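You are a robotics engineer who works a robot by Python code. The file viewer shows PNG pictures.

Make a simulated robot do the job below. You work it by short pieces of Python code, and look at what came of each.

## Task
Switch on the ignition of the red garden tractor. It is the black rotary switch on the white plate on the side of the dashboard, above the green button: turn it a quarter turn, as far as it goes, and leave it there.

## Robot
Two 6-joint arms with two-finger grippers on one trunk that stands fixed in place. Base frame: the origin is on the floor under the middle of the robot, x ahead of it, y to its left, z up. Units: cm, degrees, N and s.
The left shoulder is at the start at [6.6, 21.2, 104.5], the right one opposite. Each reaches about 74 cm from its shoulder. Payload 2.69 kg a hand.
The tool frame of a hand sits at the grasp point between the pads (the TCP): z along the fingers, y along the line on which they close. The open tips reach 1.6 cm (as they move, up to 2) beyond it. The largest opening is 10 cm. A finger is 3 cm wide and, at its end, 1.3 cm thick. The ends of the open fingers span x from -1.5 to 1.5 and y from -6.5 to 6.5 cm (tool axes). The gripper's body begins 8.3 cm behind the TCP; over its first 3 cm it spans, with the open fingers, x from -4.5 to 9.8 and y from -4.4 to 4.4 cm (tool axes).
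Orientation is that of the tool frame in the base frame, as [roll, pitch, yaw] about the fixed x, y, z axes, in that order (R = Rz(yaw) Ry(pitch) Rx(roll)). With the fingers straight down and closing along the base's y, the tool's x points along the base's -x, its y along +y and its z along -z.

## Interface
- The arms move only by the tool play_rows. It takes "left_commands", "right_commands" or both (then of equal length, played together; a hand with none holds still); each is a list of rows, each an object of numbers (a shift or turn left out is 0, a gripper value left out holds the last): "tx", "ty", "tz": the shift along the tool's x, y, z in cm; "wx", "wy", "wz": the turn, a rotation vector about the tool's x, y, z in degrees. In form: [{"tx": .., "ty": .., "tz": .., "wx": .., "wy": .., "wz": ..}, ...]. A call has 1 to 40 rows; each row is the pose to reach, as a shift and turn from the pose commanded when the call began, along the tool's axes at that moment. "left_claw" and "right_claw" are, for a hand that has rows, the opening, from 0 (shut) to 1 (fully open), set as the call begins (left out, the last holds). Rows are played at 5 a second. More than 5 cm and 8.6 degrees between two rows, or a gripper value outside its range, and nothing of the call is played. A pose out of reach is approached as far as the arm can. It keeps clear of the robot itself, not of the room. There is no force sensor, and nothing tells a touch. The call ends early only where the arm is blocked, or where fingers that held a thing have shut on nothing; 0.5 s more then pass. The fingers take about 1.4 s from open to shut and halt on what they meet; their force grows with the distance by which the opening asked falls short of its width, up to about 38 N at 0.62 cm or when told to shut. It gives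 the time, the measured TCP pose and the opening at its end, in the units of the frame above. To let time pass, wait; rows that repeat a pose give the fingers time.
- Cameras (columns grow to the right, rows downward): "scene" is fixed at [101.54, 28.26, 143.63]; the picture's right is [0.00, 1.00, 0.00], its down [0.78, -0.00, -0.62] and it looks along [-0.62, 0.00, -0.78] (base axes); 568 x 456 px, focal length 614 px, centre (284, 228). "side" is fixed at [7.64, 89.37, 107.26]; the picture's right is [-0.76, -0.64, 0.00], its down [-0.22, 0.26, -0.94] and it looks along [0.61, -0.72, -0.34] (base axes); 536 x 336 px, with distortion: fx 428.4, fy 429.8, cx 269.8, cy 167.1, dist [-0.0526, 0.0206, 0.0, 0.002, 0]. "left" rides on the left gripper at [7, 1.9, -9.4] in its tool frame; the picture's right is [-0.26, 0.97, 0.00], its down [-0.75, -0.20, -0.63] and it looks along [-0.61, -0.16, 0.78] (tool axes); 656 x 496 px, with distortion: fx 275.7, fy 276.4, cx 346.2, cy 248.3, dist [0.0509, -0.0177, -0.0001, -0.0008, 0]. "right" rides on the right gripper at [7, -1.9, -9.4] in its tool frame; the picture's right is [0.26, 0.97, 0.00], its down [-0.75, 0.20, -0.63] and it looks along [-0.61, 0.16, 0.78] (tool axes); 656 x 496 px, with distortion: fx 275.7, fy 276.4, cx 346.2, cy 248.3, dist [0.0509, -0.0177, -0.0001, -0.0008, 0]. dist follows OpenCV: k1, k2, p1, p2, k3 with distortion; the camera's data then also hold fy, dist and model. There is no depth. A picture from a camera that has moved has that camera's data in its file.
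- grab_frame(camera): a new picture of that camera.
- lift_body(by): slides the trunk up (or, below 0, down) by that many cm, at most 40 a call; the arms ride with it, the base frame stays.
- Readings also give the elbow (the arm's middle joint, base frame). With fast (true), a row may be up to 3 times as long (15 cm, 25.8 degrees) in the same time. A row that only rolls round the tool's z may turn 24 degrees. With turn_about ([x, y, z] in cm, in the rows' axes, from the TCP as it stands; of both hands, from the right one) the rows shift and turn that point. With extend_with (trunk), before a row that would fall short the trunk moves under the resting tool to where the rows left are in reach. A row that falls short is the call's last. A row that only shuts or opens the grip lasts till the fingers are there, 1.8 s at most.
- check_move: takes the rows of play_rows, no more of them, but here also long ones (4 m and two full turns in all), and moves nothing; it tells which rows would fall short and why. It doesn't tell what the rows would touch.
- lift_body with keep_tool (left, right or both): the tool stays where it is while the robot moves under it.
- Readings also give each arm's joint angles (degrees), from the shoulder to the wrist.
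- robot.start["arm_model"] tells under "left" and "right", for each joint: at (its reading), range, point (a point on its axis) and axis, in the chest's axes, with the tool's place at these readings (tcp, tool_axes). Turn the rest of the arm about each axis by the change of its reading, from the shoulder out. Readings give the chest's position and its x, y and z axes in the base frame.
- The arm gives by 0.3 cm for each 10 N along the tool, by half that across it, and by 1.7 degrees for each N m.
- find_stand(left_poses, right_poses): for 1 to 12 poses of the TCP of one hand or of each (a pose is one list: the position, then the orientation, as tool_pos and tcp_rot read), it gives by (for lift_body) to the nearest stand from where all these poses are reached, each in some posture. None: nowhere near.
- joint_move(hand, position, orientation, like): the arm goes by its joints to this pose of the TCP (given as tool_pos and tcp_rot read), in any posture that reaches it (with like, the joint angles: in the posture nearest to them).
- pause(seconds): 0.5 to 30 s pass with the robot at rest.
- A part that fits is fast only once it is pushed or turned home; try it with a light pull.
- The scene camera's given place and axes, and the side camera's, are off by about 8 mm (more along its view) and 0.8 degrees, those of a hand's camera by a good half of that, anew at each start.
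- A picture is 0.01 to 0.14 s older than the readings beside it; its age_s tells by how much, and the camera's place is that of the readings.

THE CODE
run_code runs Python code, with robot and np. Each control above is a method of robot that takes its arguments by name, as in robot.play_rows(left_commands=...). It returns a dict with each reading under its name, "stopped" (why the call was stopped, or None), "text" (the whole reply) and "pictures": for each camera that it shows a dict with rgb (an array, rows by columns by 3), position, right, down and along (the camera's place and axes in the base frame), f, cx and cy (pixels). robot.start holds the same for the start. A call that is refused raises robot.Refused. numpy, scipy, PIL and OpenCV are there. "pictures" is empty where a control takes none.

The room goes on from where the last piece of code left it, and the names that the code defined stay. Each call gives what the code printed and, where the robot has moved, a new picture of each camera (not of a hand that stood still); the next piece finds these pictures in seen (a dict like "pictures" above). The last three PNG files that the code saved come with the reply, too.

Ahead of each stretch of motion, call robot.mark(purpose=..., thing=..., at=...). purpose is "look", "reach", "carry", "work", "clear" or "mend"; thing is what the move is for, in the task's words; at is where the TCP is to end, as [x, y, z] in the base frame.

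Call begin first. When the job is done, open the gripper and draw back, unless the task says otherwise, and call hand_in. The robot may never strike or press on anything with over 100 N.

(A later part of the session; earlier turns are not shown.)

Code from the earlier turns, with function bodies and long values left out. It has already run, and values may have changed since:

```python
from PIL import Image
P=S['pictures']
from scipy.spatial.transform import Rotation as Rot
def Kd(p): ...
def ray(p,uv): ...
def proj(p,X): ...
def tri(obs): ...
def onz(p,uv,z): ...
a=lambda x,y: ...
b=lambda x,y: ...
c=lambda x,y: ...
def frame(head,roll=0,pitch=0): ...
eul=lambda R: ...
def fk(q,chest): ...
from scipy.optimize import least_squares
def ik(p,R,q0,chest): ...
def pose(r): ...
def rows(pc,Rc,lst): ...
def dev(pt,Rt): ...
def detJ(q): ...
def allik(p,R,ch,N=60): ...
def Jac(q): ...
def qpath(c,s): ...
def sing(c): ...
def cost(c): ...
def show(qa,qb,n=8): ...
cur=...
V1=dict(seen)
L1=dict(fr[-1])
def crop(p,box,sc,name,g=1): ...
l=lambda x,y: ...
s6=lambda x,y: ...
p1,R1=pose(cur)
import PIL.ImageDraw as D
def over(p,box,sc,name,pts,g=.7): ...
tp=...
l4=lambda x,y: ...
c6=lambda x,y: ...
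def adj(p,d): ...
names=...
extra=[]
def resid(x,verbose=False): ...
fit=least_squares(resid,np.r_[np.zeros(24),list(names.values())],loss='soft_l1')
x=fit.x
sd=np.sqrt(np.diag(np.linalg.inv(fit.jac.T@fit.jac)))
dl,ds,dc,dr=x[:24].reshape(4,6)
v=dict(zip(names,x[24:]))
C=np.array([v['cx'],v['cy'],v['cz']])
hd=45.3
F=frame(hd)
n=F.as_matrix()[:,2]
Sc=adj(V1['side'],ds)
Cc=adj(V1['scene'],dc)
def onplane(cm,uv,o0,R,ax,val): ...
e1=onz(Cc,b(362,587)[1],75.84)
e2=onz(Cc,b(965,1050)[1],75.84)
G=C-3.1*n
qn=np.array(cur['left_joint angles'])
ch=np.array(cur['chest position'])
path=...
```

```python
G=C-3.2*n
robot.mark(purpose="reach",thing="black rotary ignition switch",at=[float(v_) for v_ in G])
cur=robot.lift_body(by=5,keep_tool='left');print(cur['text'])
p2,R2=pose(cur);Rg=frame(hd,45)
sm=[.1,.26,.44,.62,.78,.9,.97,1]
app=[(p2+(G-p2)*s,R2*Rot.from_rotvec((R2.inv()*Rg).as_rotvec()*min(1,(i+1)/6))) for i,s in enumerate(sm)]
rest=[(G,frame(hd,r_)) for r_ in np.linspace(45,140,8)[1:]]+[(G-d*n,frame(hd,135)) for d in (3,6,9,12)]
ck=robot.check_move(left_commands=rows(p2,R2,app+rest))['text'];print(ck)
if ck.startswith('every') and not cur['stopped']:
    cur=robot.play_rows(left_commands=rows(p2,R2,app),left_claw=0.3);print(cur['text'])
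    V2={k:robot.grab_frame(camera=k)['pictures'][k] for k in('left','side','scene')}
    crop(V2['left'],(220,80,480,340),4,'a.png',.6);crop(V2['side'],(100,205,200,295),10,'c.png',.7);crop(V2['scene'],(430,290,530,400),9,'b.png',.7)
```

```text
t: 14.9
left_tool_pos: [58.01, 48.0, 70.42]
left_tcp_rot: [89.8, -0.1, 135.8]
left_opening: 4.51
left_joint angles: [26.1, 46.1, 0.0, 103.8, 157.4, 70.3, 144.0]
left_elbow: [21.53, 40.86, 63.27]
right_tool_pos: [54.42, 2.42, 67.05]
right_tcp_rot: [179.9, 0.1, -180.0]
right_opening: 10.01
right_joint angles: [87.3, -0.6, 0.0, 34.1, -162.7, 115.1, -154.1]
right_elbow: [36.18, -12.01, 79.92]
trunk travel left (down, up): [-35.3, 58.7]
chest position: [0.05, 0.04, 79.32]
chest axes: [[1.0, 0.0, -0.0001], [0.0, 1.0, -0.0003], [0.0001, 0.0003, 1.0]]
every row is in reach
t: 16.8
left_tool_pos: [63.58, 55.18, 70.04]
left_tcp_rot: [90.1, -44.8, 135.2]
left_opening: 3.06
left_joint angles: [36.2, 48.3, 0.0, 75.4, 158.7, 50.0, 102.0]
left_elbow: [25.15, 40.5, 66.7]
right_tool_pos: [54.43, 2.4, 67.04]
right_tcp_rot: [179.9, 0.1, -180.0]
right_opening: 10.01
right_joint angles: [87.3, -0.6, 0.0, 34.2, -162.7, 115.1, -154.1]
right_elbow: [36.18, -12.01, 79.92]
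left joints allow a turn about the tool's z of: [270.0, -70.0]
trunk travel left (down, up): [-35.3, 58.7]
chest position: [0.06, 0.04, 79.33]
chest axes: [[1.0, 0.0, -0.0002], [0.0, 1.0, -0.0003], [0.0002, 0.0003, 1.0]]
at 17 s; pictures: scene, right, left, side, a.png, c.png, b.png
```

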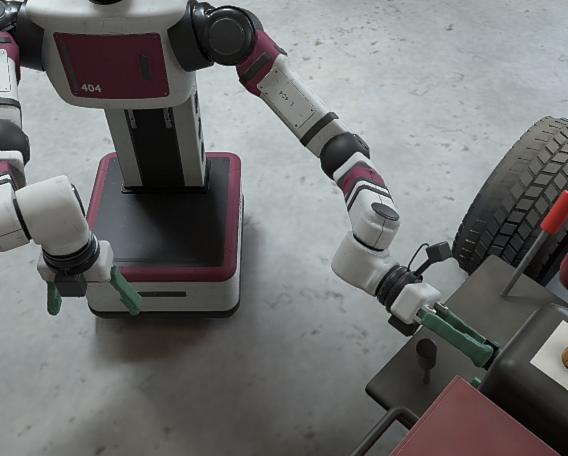

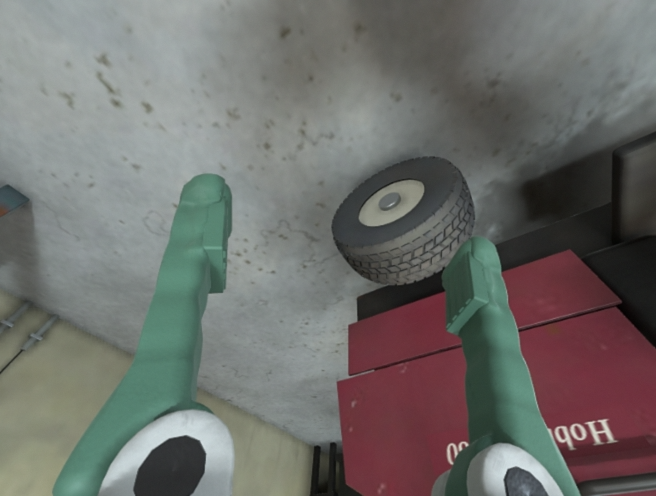

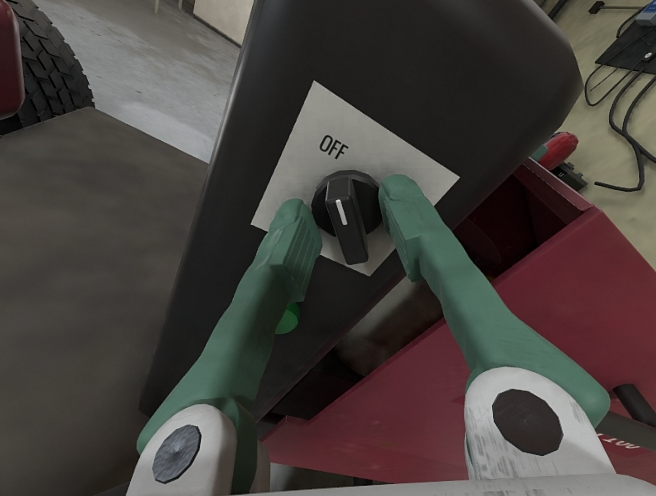

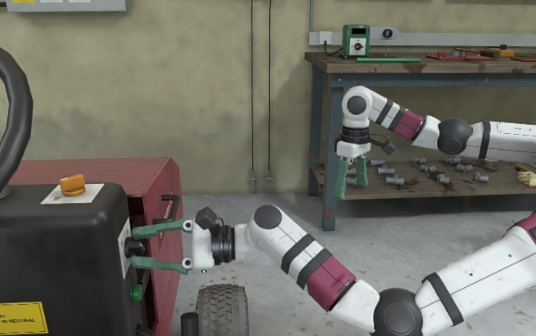

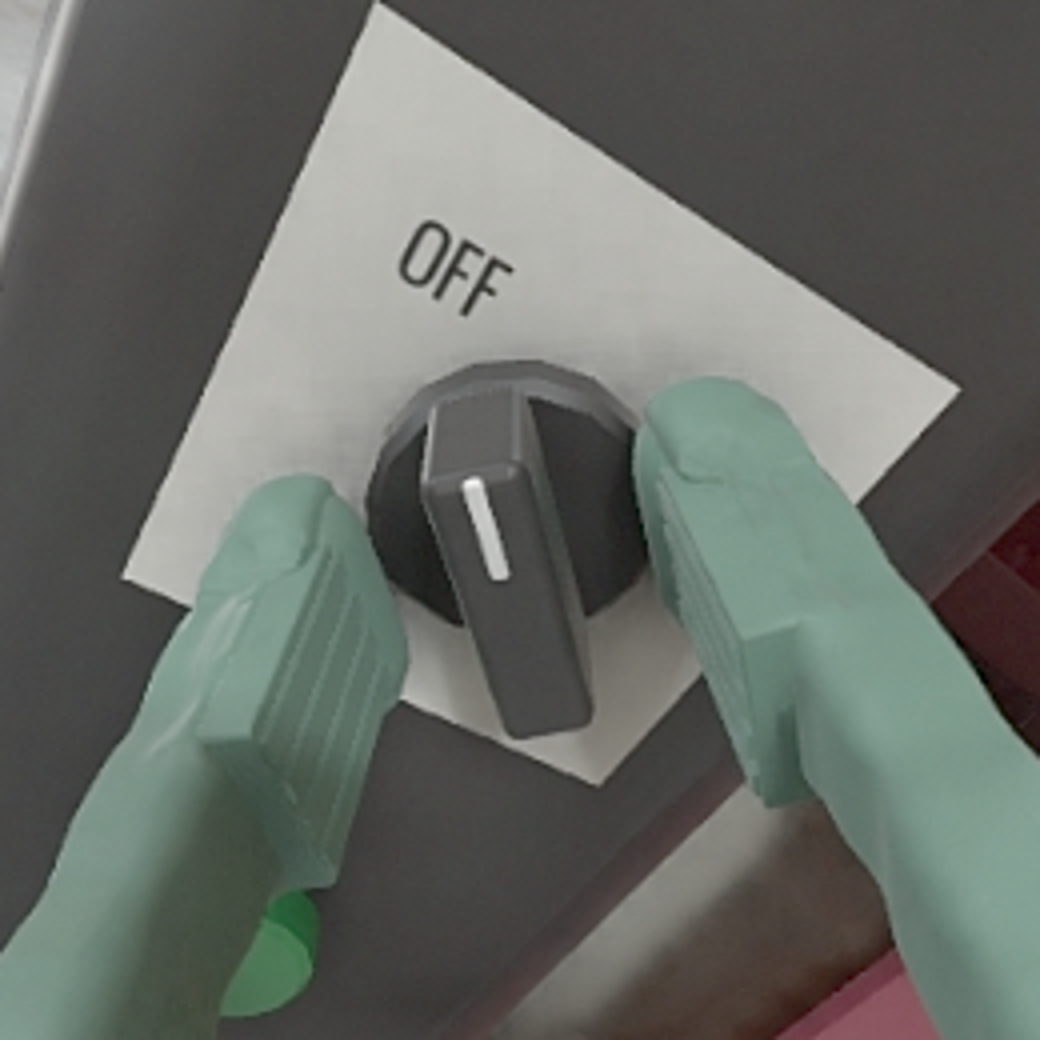

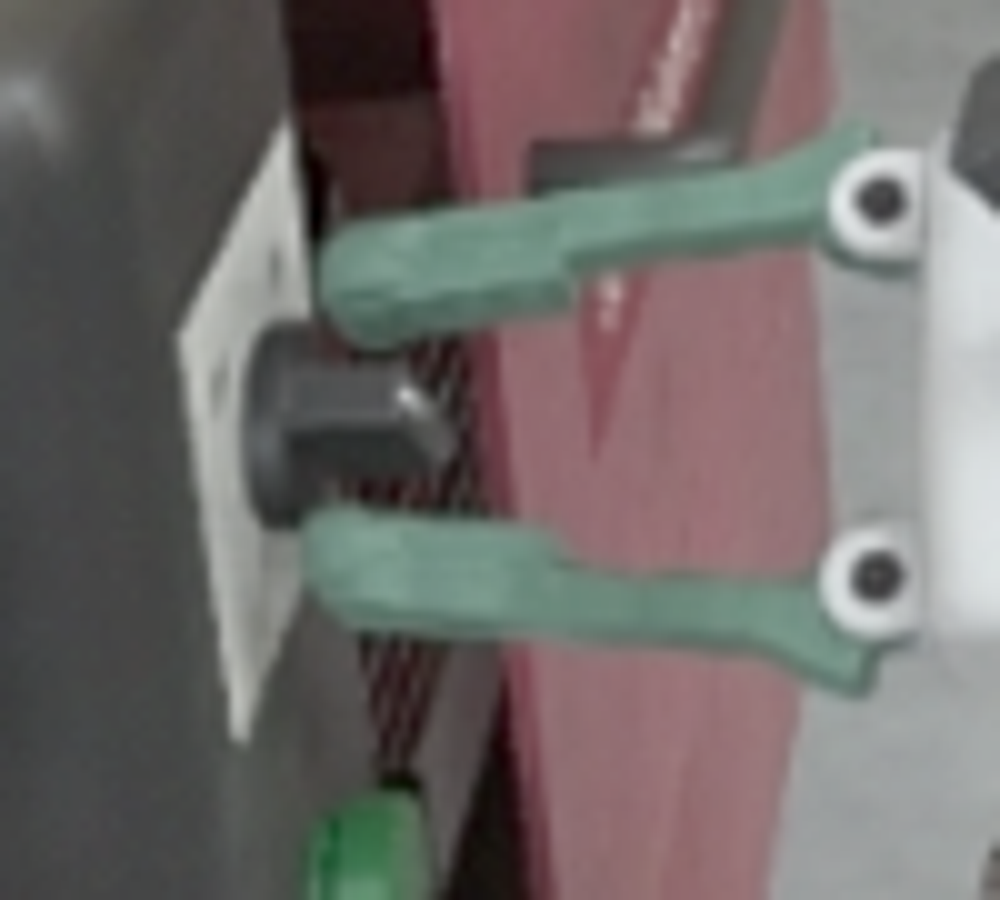

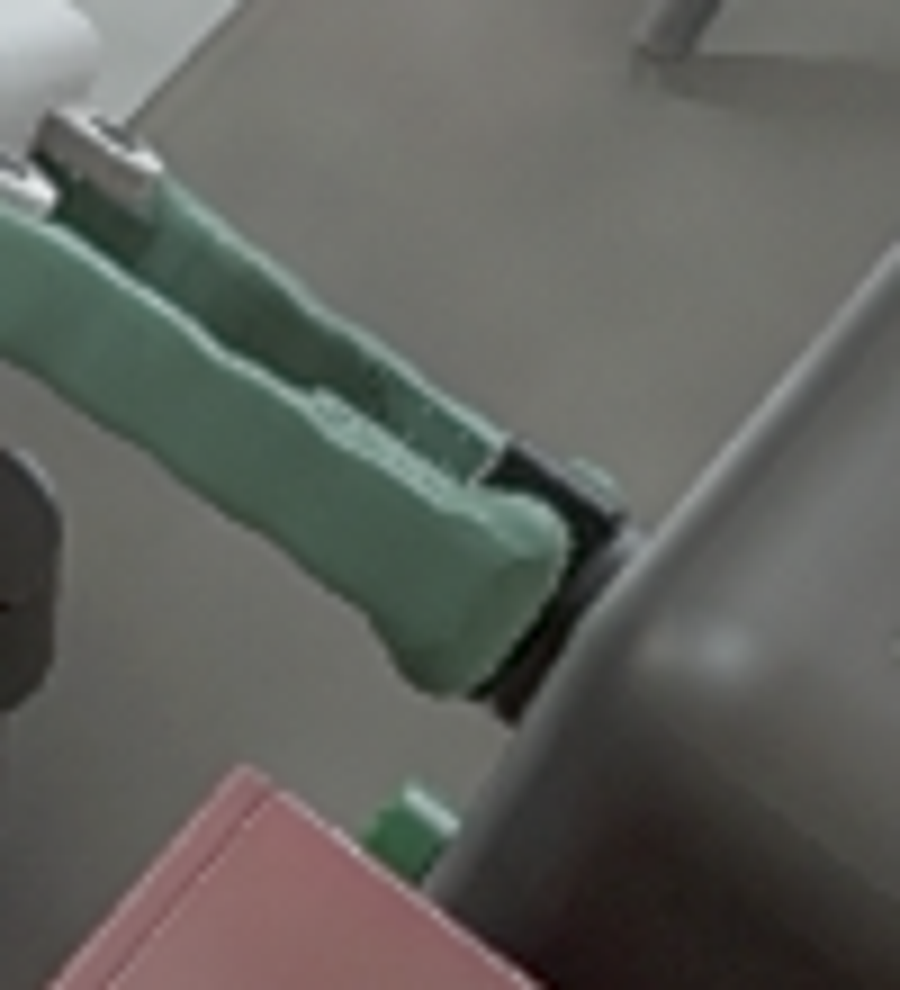

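```python
m4=lambda x,y:(220+x/4-.5,80+y/4-.5);L2=V2['left']
extra=[(L2,lambda PL,W,h:PL(h,h,0),m4(377,1),.6),(L2,lambda PL,W,h:PL(-h,h,0),m4(962,390),.6),(L2,lambda PL,W,h:PL(-h,-h,0),m4(598,786),.6),(L2,lambda PL,W,h:PL(h,-h,0),m4(122,577),.6),
(L2,lambda PL,W,h:W(1,-1),m4(422,480),1),(L2,lambda PL,W,h:W(1,1),m4(524,462),1),(L2,lambda PL,W,h:W(-1,-1),m4(508,743),1),(L2,lambda PL,W,h:W(-1,1),m4(594,726),1)]
fit=least_squares(resid,x,loss='soft_l1');x2=fit.x
sd=np.sqrt(np.diag(np.linalg.inv(fit.jac.T@fit.jac)))
resid(x2,True);print(x2[:24].reshape(4,6))
v2=dict(zip(names,x2[24:]));print({k:(round(float(a_),2),round(float(s_),2)) for (k,a_),s_ in zip(v2.items(),sd[24:])})
C2=np.array([v2['cx'],v2['cy'],v2['cz']]);p3,R3=pose(cur);n2=frame(v2['hd']).as_matrix()[:,2]
print('plate in tool',R3.inv().apply(C2-p3),'wing mid',R3.inv().apply(C2-1.7*n2-p3))
```

```text
[[ 0.48 -0.74 -1.04  0.67  0.06 -0.18  0.34 -0.1  -0.48 -0.1   0.41 -0.24
  -0.58  0.18  0.43 -0.01  0.01  0.01  0.46  0.26 -0.52  0.05  0.16  0.17
   0.2  -0.61 -0.95  0.39 -0.52  0.   -0.31  0.5  -0.36 -0.02 -0.35  0.23
   0.36 -0.46 -0.16 -0.08 -0.66  0.88  0.84  0.07 -0.31  0.4   0.12]
 [-0.82  2.23  0.25 -0.41  0.4  -0.2  -0.18  0.44 -0.31 -0.54 -0.01  0.53
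   0.31 -0.35 -0.06  0.38  0.21 -0.9   0.63 -0.03 -0.38  0.29 -0.34 -0.55
   0.27  0.03  0.37  0.53 -0.69  0.34  0.24  0.   -0.05 -0.3  -0.05 -0.28
  -0.23  0.24 -0.13  0.23 -0.75  0.35  0.12  1.09 -0.12 -0.67 -0.36]]
[[-0.2   0.11  0.44  0.16  0.03 -0.32]
 [ 0.25  0.31 -0.17 -0.04 -0.08 -0.49]
 [ 0.42  0.05  0.52 -0.3   0.53 -0.18]
 [-0.09 -0.14  0.42  0.1  -0.28 -0.22]]
{'pw': (0.97, 0.03), 'py': (2.62, 0.03), 'pz': (-1.85, 0.34), 'vx': (1.17, 0.06), 'vy': (3.24, 0.04), 'vz': (-7.35, 0.34), 'cx': (65.77, 0.24), 'cy': (57.36, 0.25), 'cz': (70.01, 0.04), 'hd': (45.17, 0.35), 'h': (3.8, 0.02), 'wl': (1.74, 0.02), 'wt': (0.51, 0.02), 'wh': (2.67, 0.05), 'wa': (45.12, 0.57), 'gx': (64.78, 0.29), 'gy': (56.54, 0.27), 'gz': (60.97, 0.13), 'hx': (70.6, 0.27), 'hy': (50.23, 0.26), 'hz': (75.84, 0.15), 'lx': (57.18, 0.25), 'ly': (51.84, 0.25), 'lz': (57.36, 0.12)}
plate in tool [-0.03 -0.    3.09] wing mid [-0.03 -0.01  1.39]
at 17 s; pictures: none, as the robot has not moved
```

```python
robot.mark(purpose="work",thing="black rotary ignition switch",at=[float(v_) for v_ in G])
cur=robot.play_rows(left_commands=[{}],left_claw=0.0);print(cur['text'])
if not cur['stopped'] and 0.5<cur['left_opening']<2.0:
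    cur=robot.play_rows(left_commands=[{'wz':float(w)} for w in (4,11,20,30,40,50,60,70,78,85,90,92.5)]);print(cur['text'])
V3={k:robot.grab_frame(camera=k)['pictures'][k] for k in('left','side','scene')}
crop(V3['left'],(220,70,480,330),4,'a.png',.6);crop(V3['side'],(100,205,200,295),10,'c.png',.7)
```

```text
t: 18.0
left_tool_pos: [63.6, 55.18, 70.02]
left_tcp_rot: [90.1, -44.7, 135.2]
left_opening: 1.07
left_joint angles: [36.2, 48.3, 0.0, 75.3, 158.6, 49.9, 102.1]
left_elbow: [25.15, 40.5, 66.7]
right_tool_pos: [54.43, 2.39, 67.04]
right_tcp_rot: [179.9, 0.1, -180.0]
right_opening: 10.01
right_joint angles: [87.3, -0.5, 0.0, 34.2, -162.7, 115.1, -154.1]
right_elbow: [36.18, -12.01, 79.92]
left joints allow a turn about the tool's z of: [270.0, -70.0]
trunk travel left (down, up): [-35.3, 58.7]
chest position: [0.06, 0.04, 79.33]
chest axes: [[1.0, 0.0, -0.0002], [0.0, 1.0, -0.0002], [0.0002, 0.0002, 1.0]]
t: 20.7
left_tool_pos: [63.56, 55.22, 70.02]
left_tcp_rot: [-89.8, -43.6, -44.8]
left_opening: 1.08
left_joint angles: [36.2, 48.2, 0.0, 75.5, 158.3, 49.9, 10.6]
left_elbow: [25.15, 40.5, 66.7]
right_tool_pos: [54.36, 2.41, 67.06]
right_tcp_rot: [180.0, 0.1, -180.0]
right_opening: 10.01
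right_joint angles: [87.3, -0.6, 0.0, 34.1, -162.7, 115.0, -154.1]
right_elbow: [36.18, -12.01, 79.92]
left joints allow a turn about the tool's z of: [180.0, -160.0]
trunk travel left (down, up): [-35.3, 58.7]
chest position: [-0.04, 0.06, 79.43]
chest axes: [[1.0, 0.0005, 0.0001], [-0.0005, 1.0, -0.0014], [-0.0001, 0.0014, 1.0]]
at 21 s; pictures: scene, left, side, a.png, c.png
```

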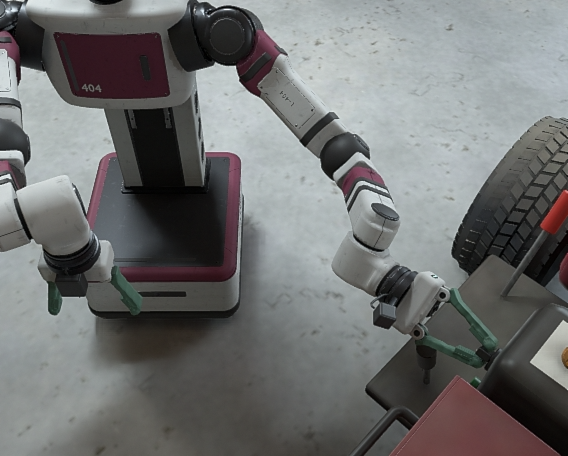

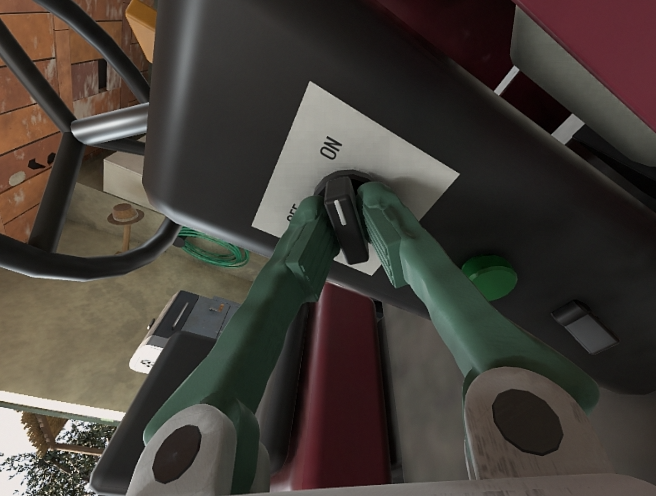

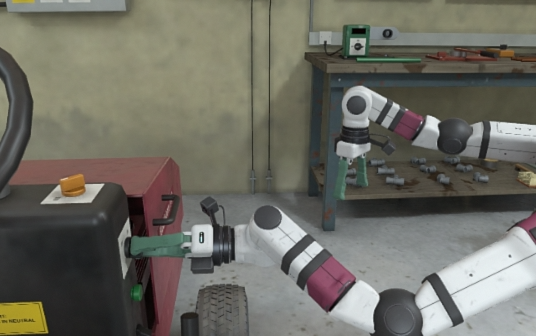

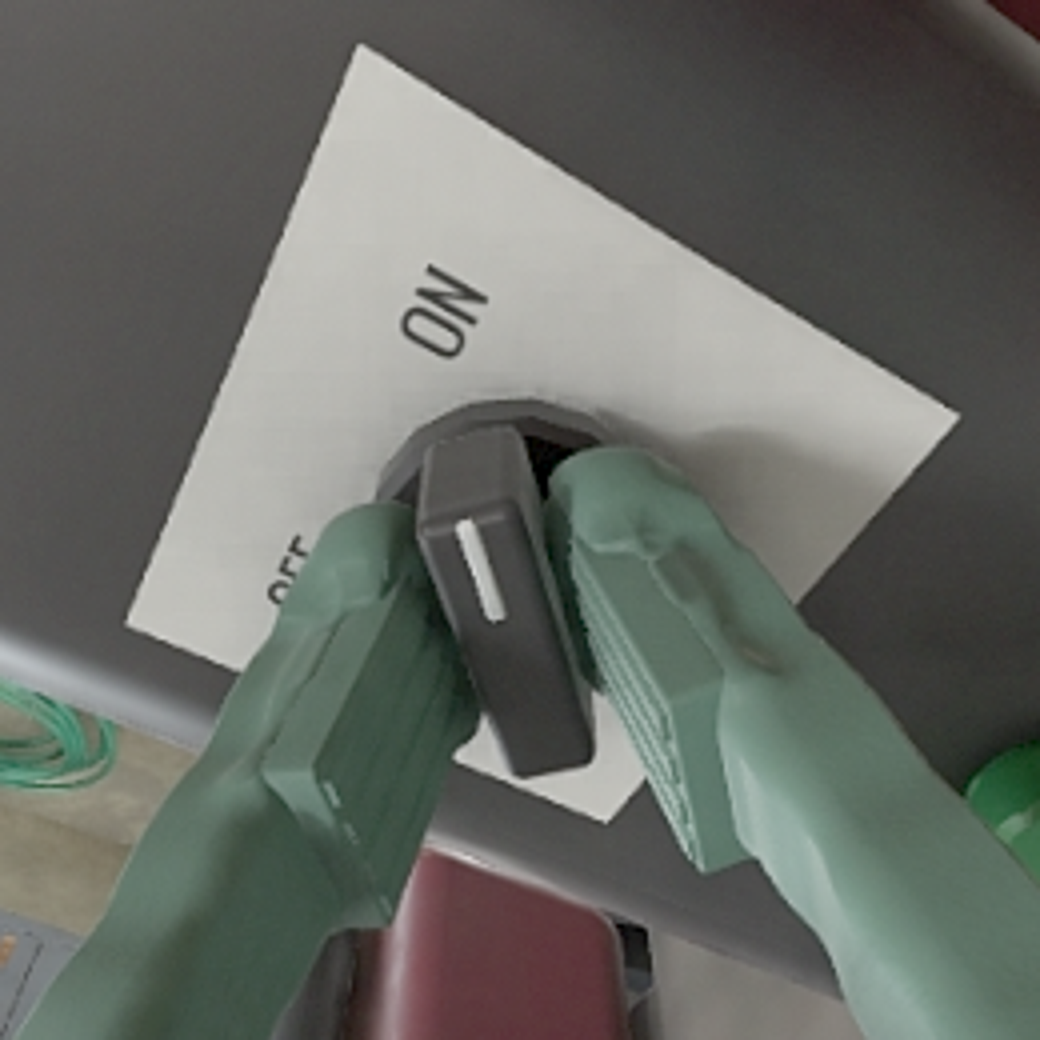

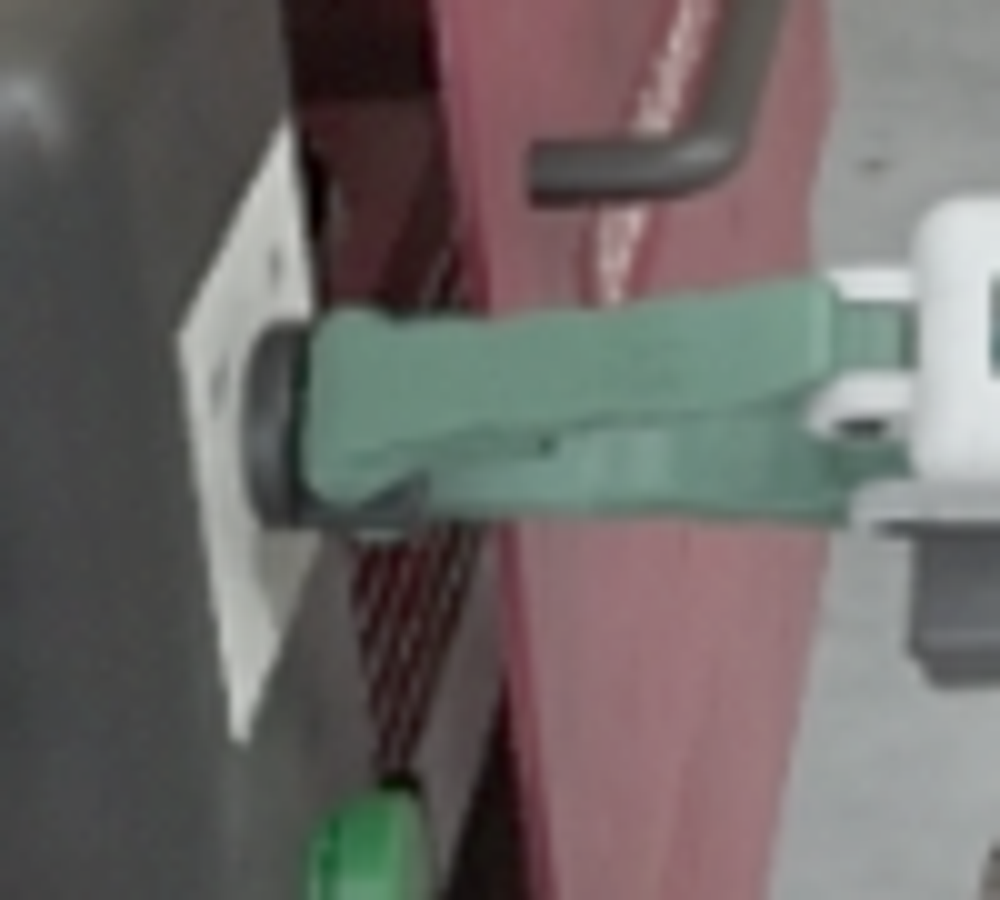

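```python
robot.mark(purpose="clear",thing="black rotary ignition switch",at=[float(v_) for v_ in G-13*n])
back=[{}]+[{'tz':-float(d)} for d in (1,3,6,9,11.5,13)]
ck=robot.check_move(left_commands=back)['text'];print(ck)
if ck.startswith('every'):
    cur=robot.play_rows(left_commands=back,left_claw=0.55);print(cur['text'])
V4={k:robot.grab_frame(camera=k)['pictures'][k] for k in('left','side','scene')}
crop(V4['left'],(250,25,430,205),6,'a.png',.6);crop(V4['side'],(80,180,220,336),7,'c.png',.8)
```

```text
every row is in reach
t: 23.4
left_tool_pos: [54.51, 45.9, 70.0]
left_tcp_rot: [-89.8, -42.6, -45.0]
left_opening: 5.51
left_joint angles: [20.3, 47.0, 0.0, 115.5, 157.7, 77.1, 6.6]
left_elbow: [18.89, 41.47, 62.41]
right_tool_pos: [54.52, 2.49, 67.05]
right_tcp_rot: [179.9, 0.0, -180.0]
right_opening: 10.01
right_joint angles: [87.4, -0.6, 0.0, 34.0, -162.7, 115.0, -154.1]
right_elbow: [36.38, -11.85, 79.92]
left joints allow a turn about the tool's z of: [170.0, -160.0]
trunk travel left (down, up): [-35.3, 58.7]
chest position: [0.05, -0.06, 79.38]
chest axes: [[1.0, 0.0, -0.0002], [0.0, 1.0, -0.0002], [0.0002, 0.0002, 1.0]]
at 23 s; pictures: scene, left, side, a.png, c.png
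```

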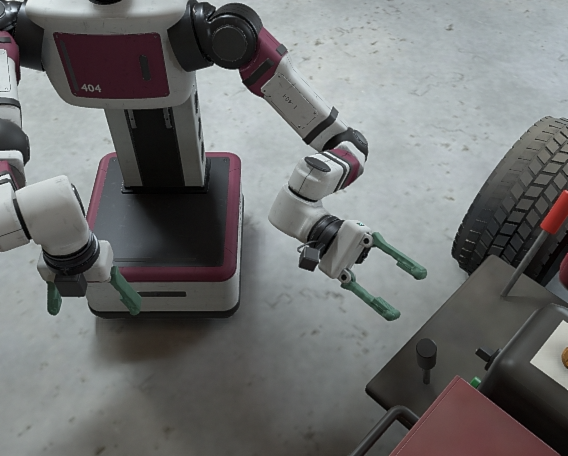

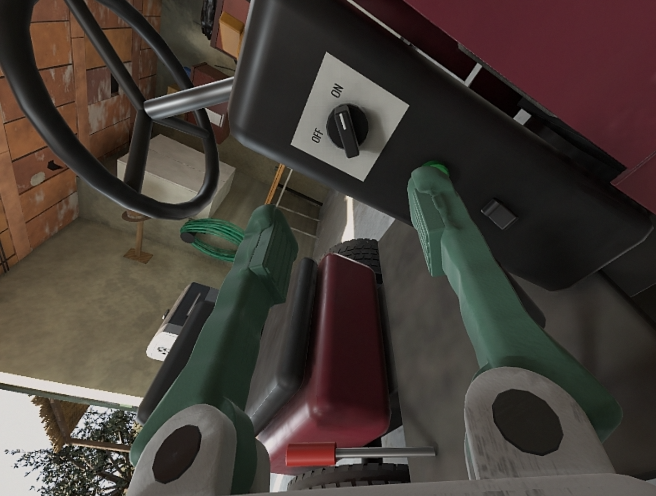

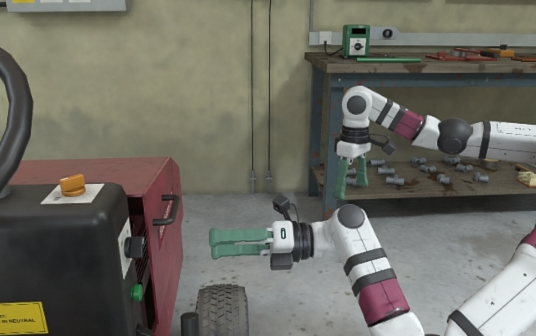

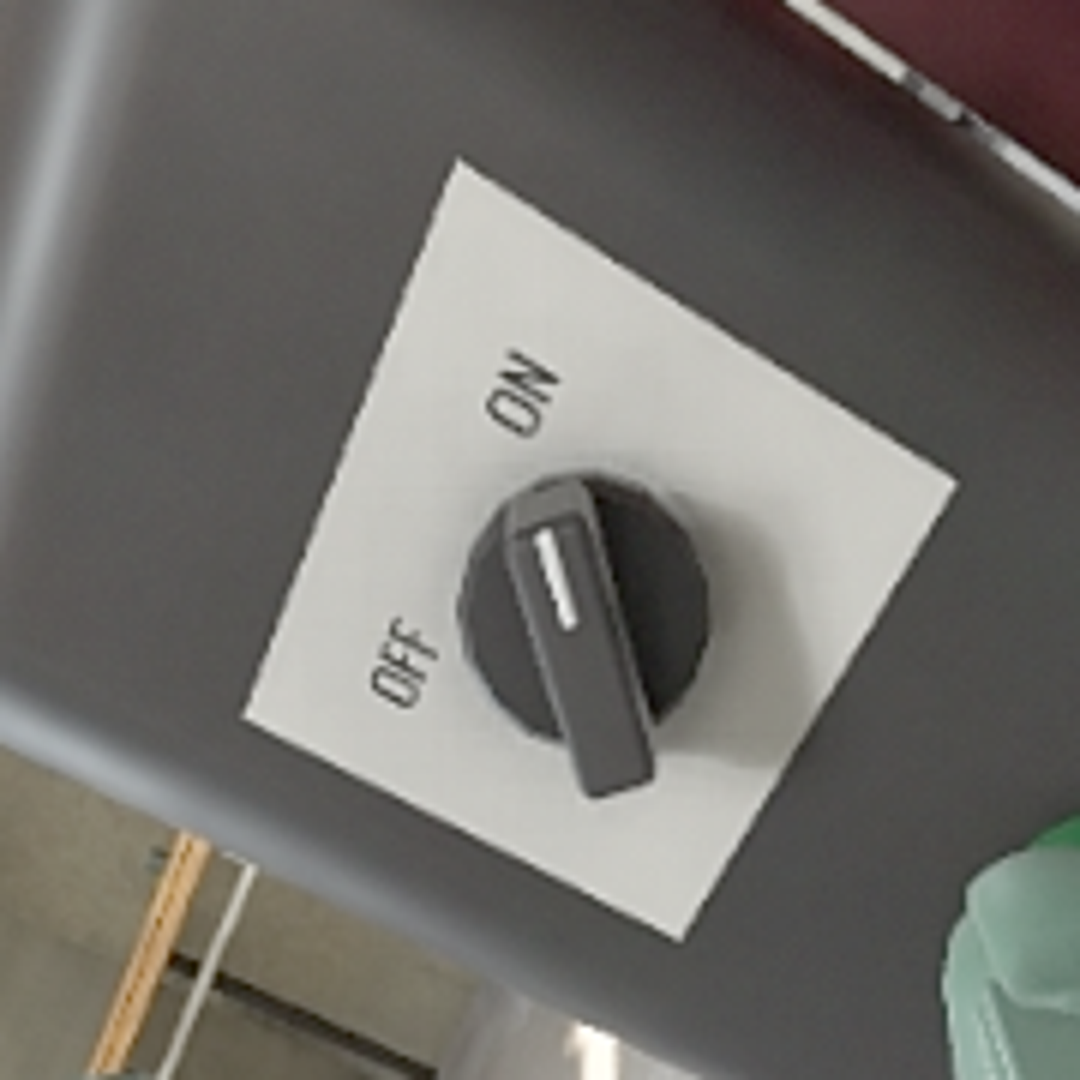

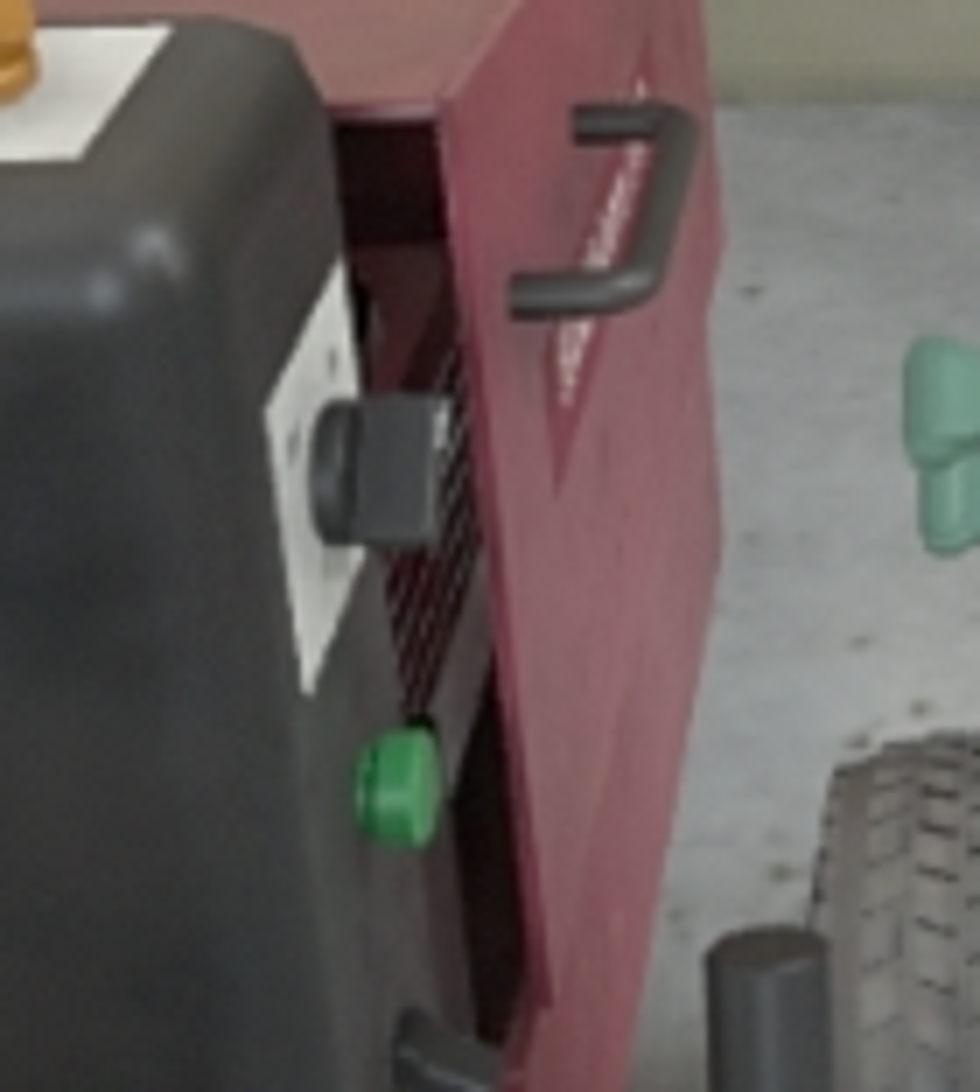

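```python
f6=lambda x,y:(250+x/6-.5,25+y/6-.5);Lc=adj(V4['left'],x2[:6]);F2=frame(v2['hd'])
pt=lambda uv:onplane(Lc,uv,C2,F2,2,-v2['wh'])
d=(pt(f6(510,533))+pt(f6(581,513)))/2-(pt(f6(588,802))+pt(f6(656,781)))/2
print('wing now',np.degrees(np.arctan2(d[1],d[0])),'before',v2['wa'])
Image.fromarray(np.hstack([P['scene']['rgb'][100:,330:],V4['scene']['rgb'][100:,330:]])).resize((952,712)).save('b.png')
```

```text
wing now 135.34236986169054 before 45.12479282272091
at 23 s; pictures: b.png
```

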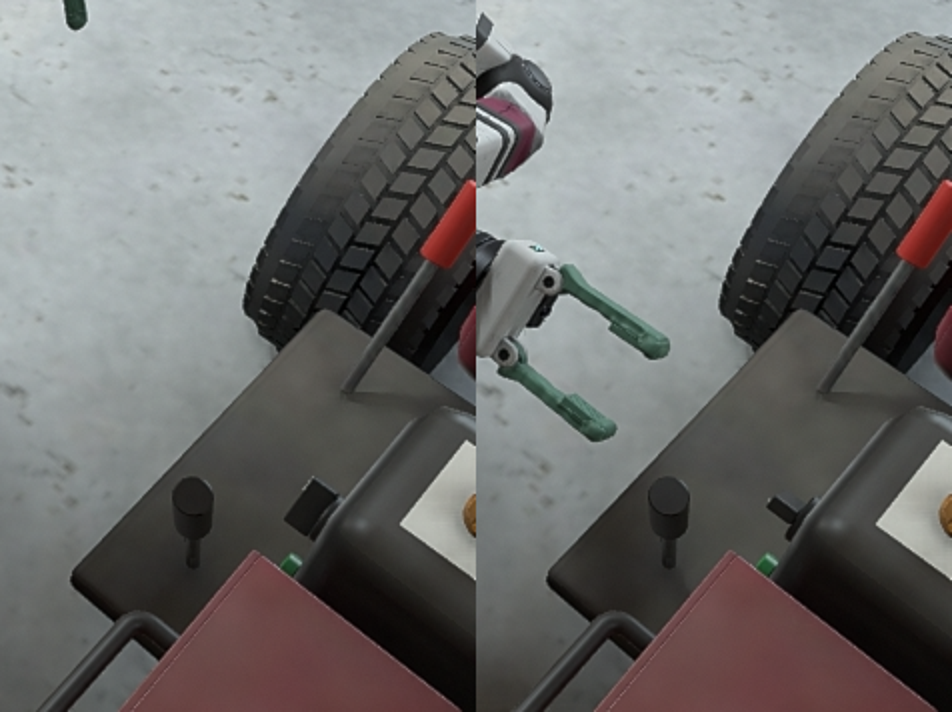

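Request:
hand_in()

```text
Handed in.
```

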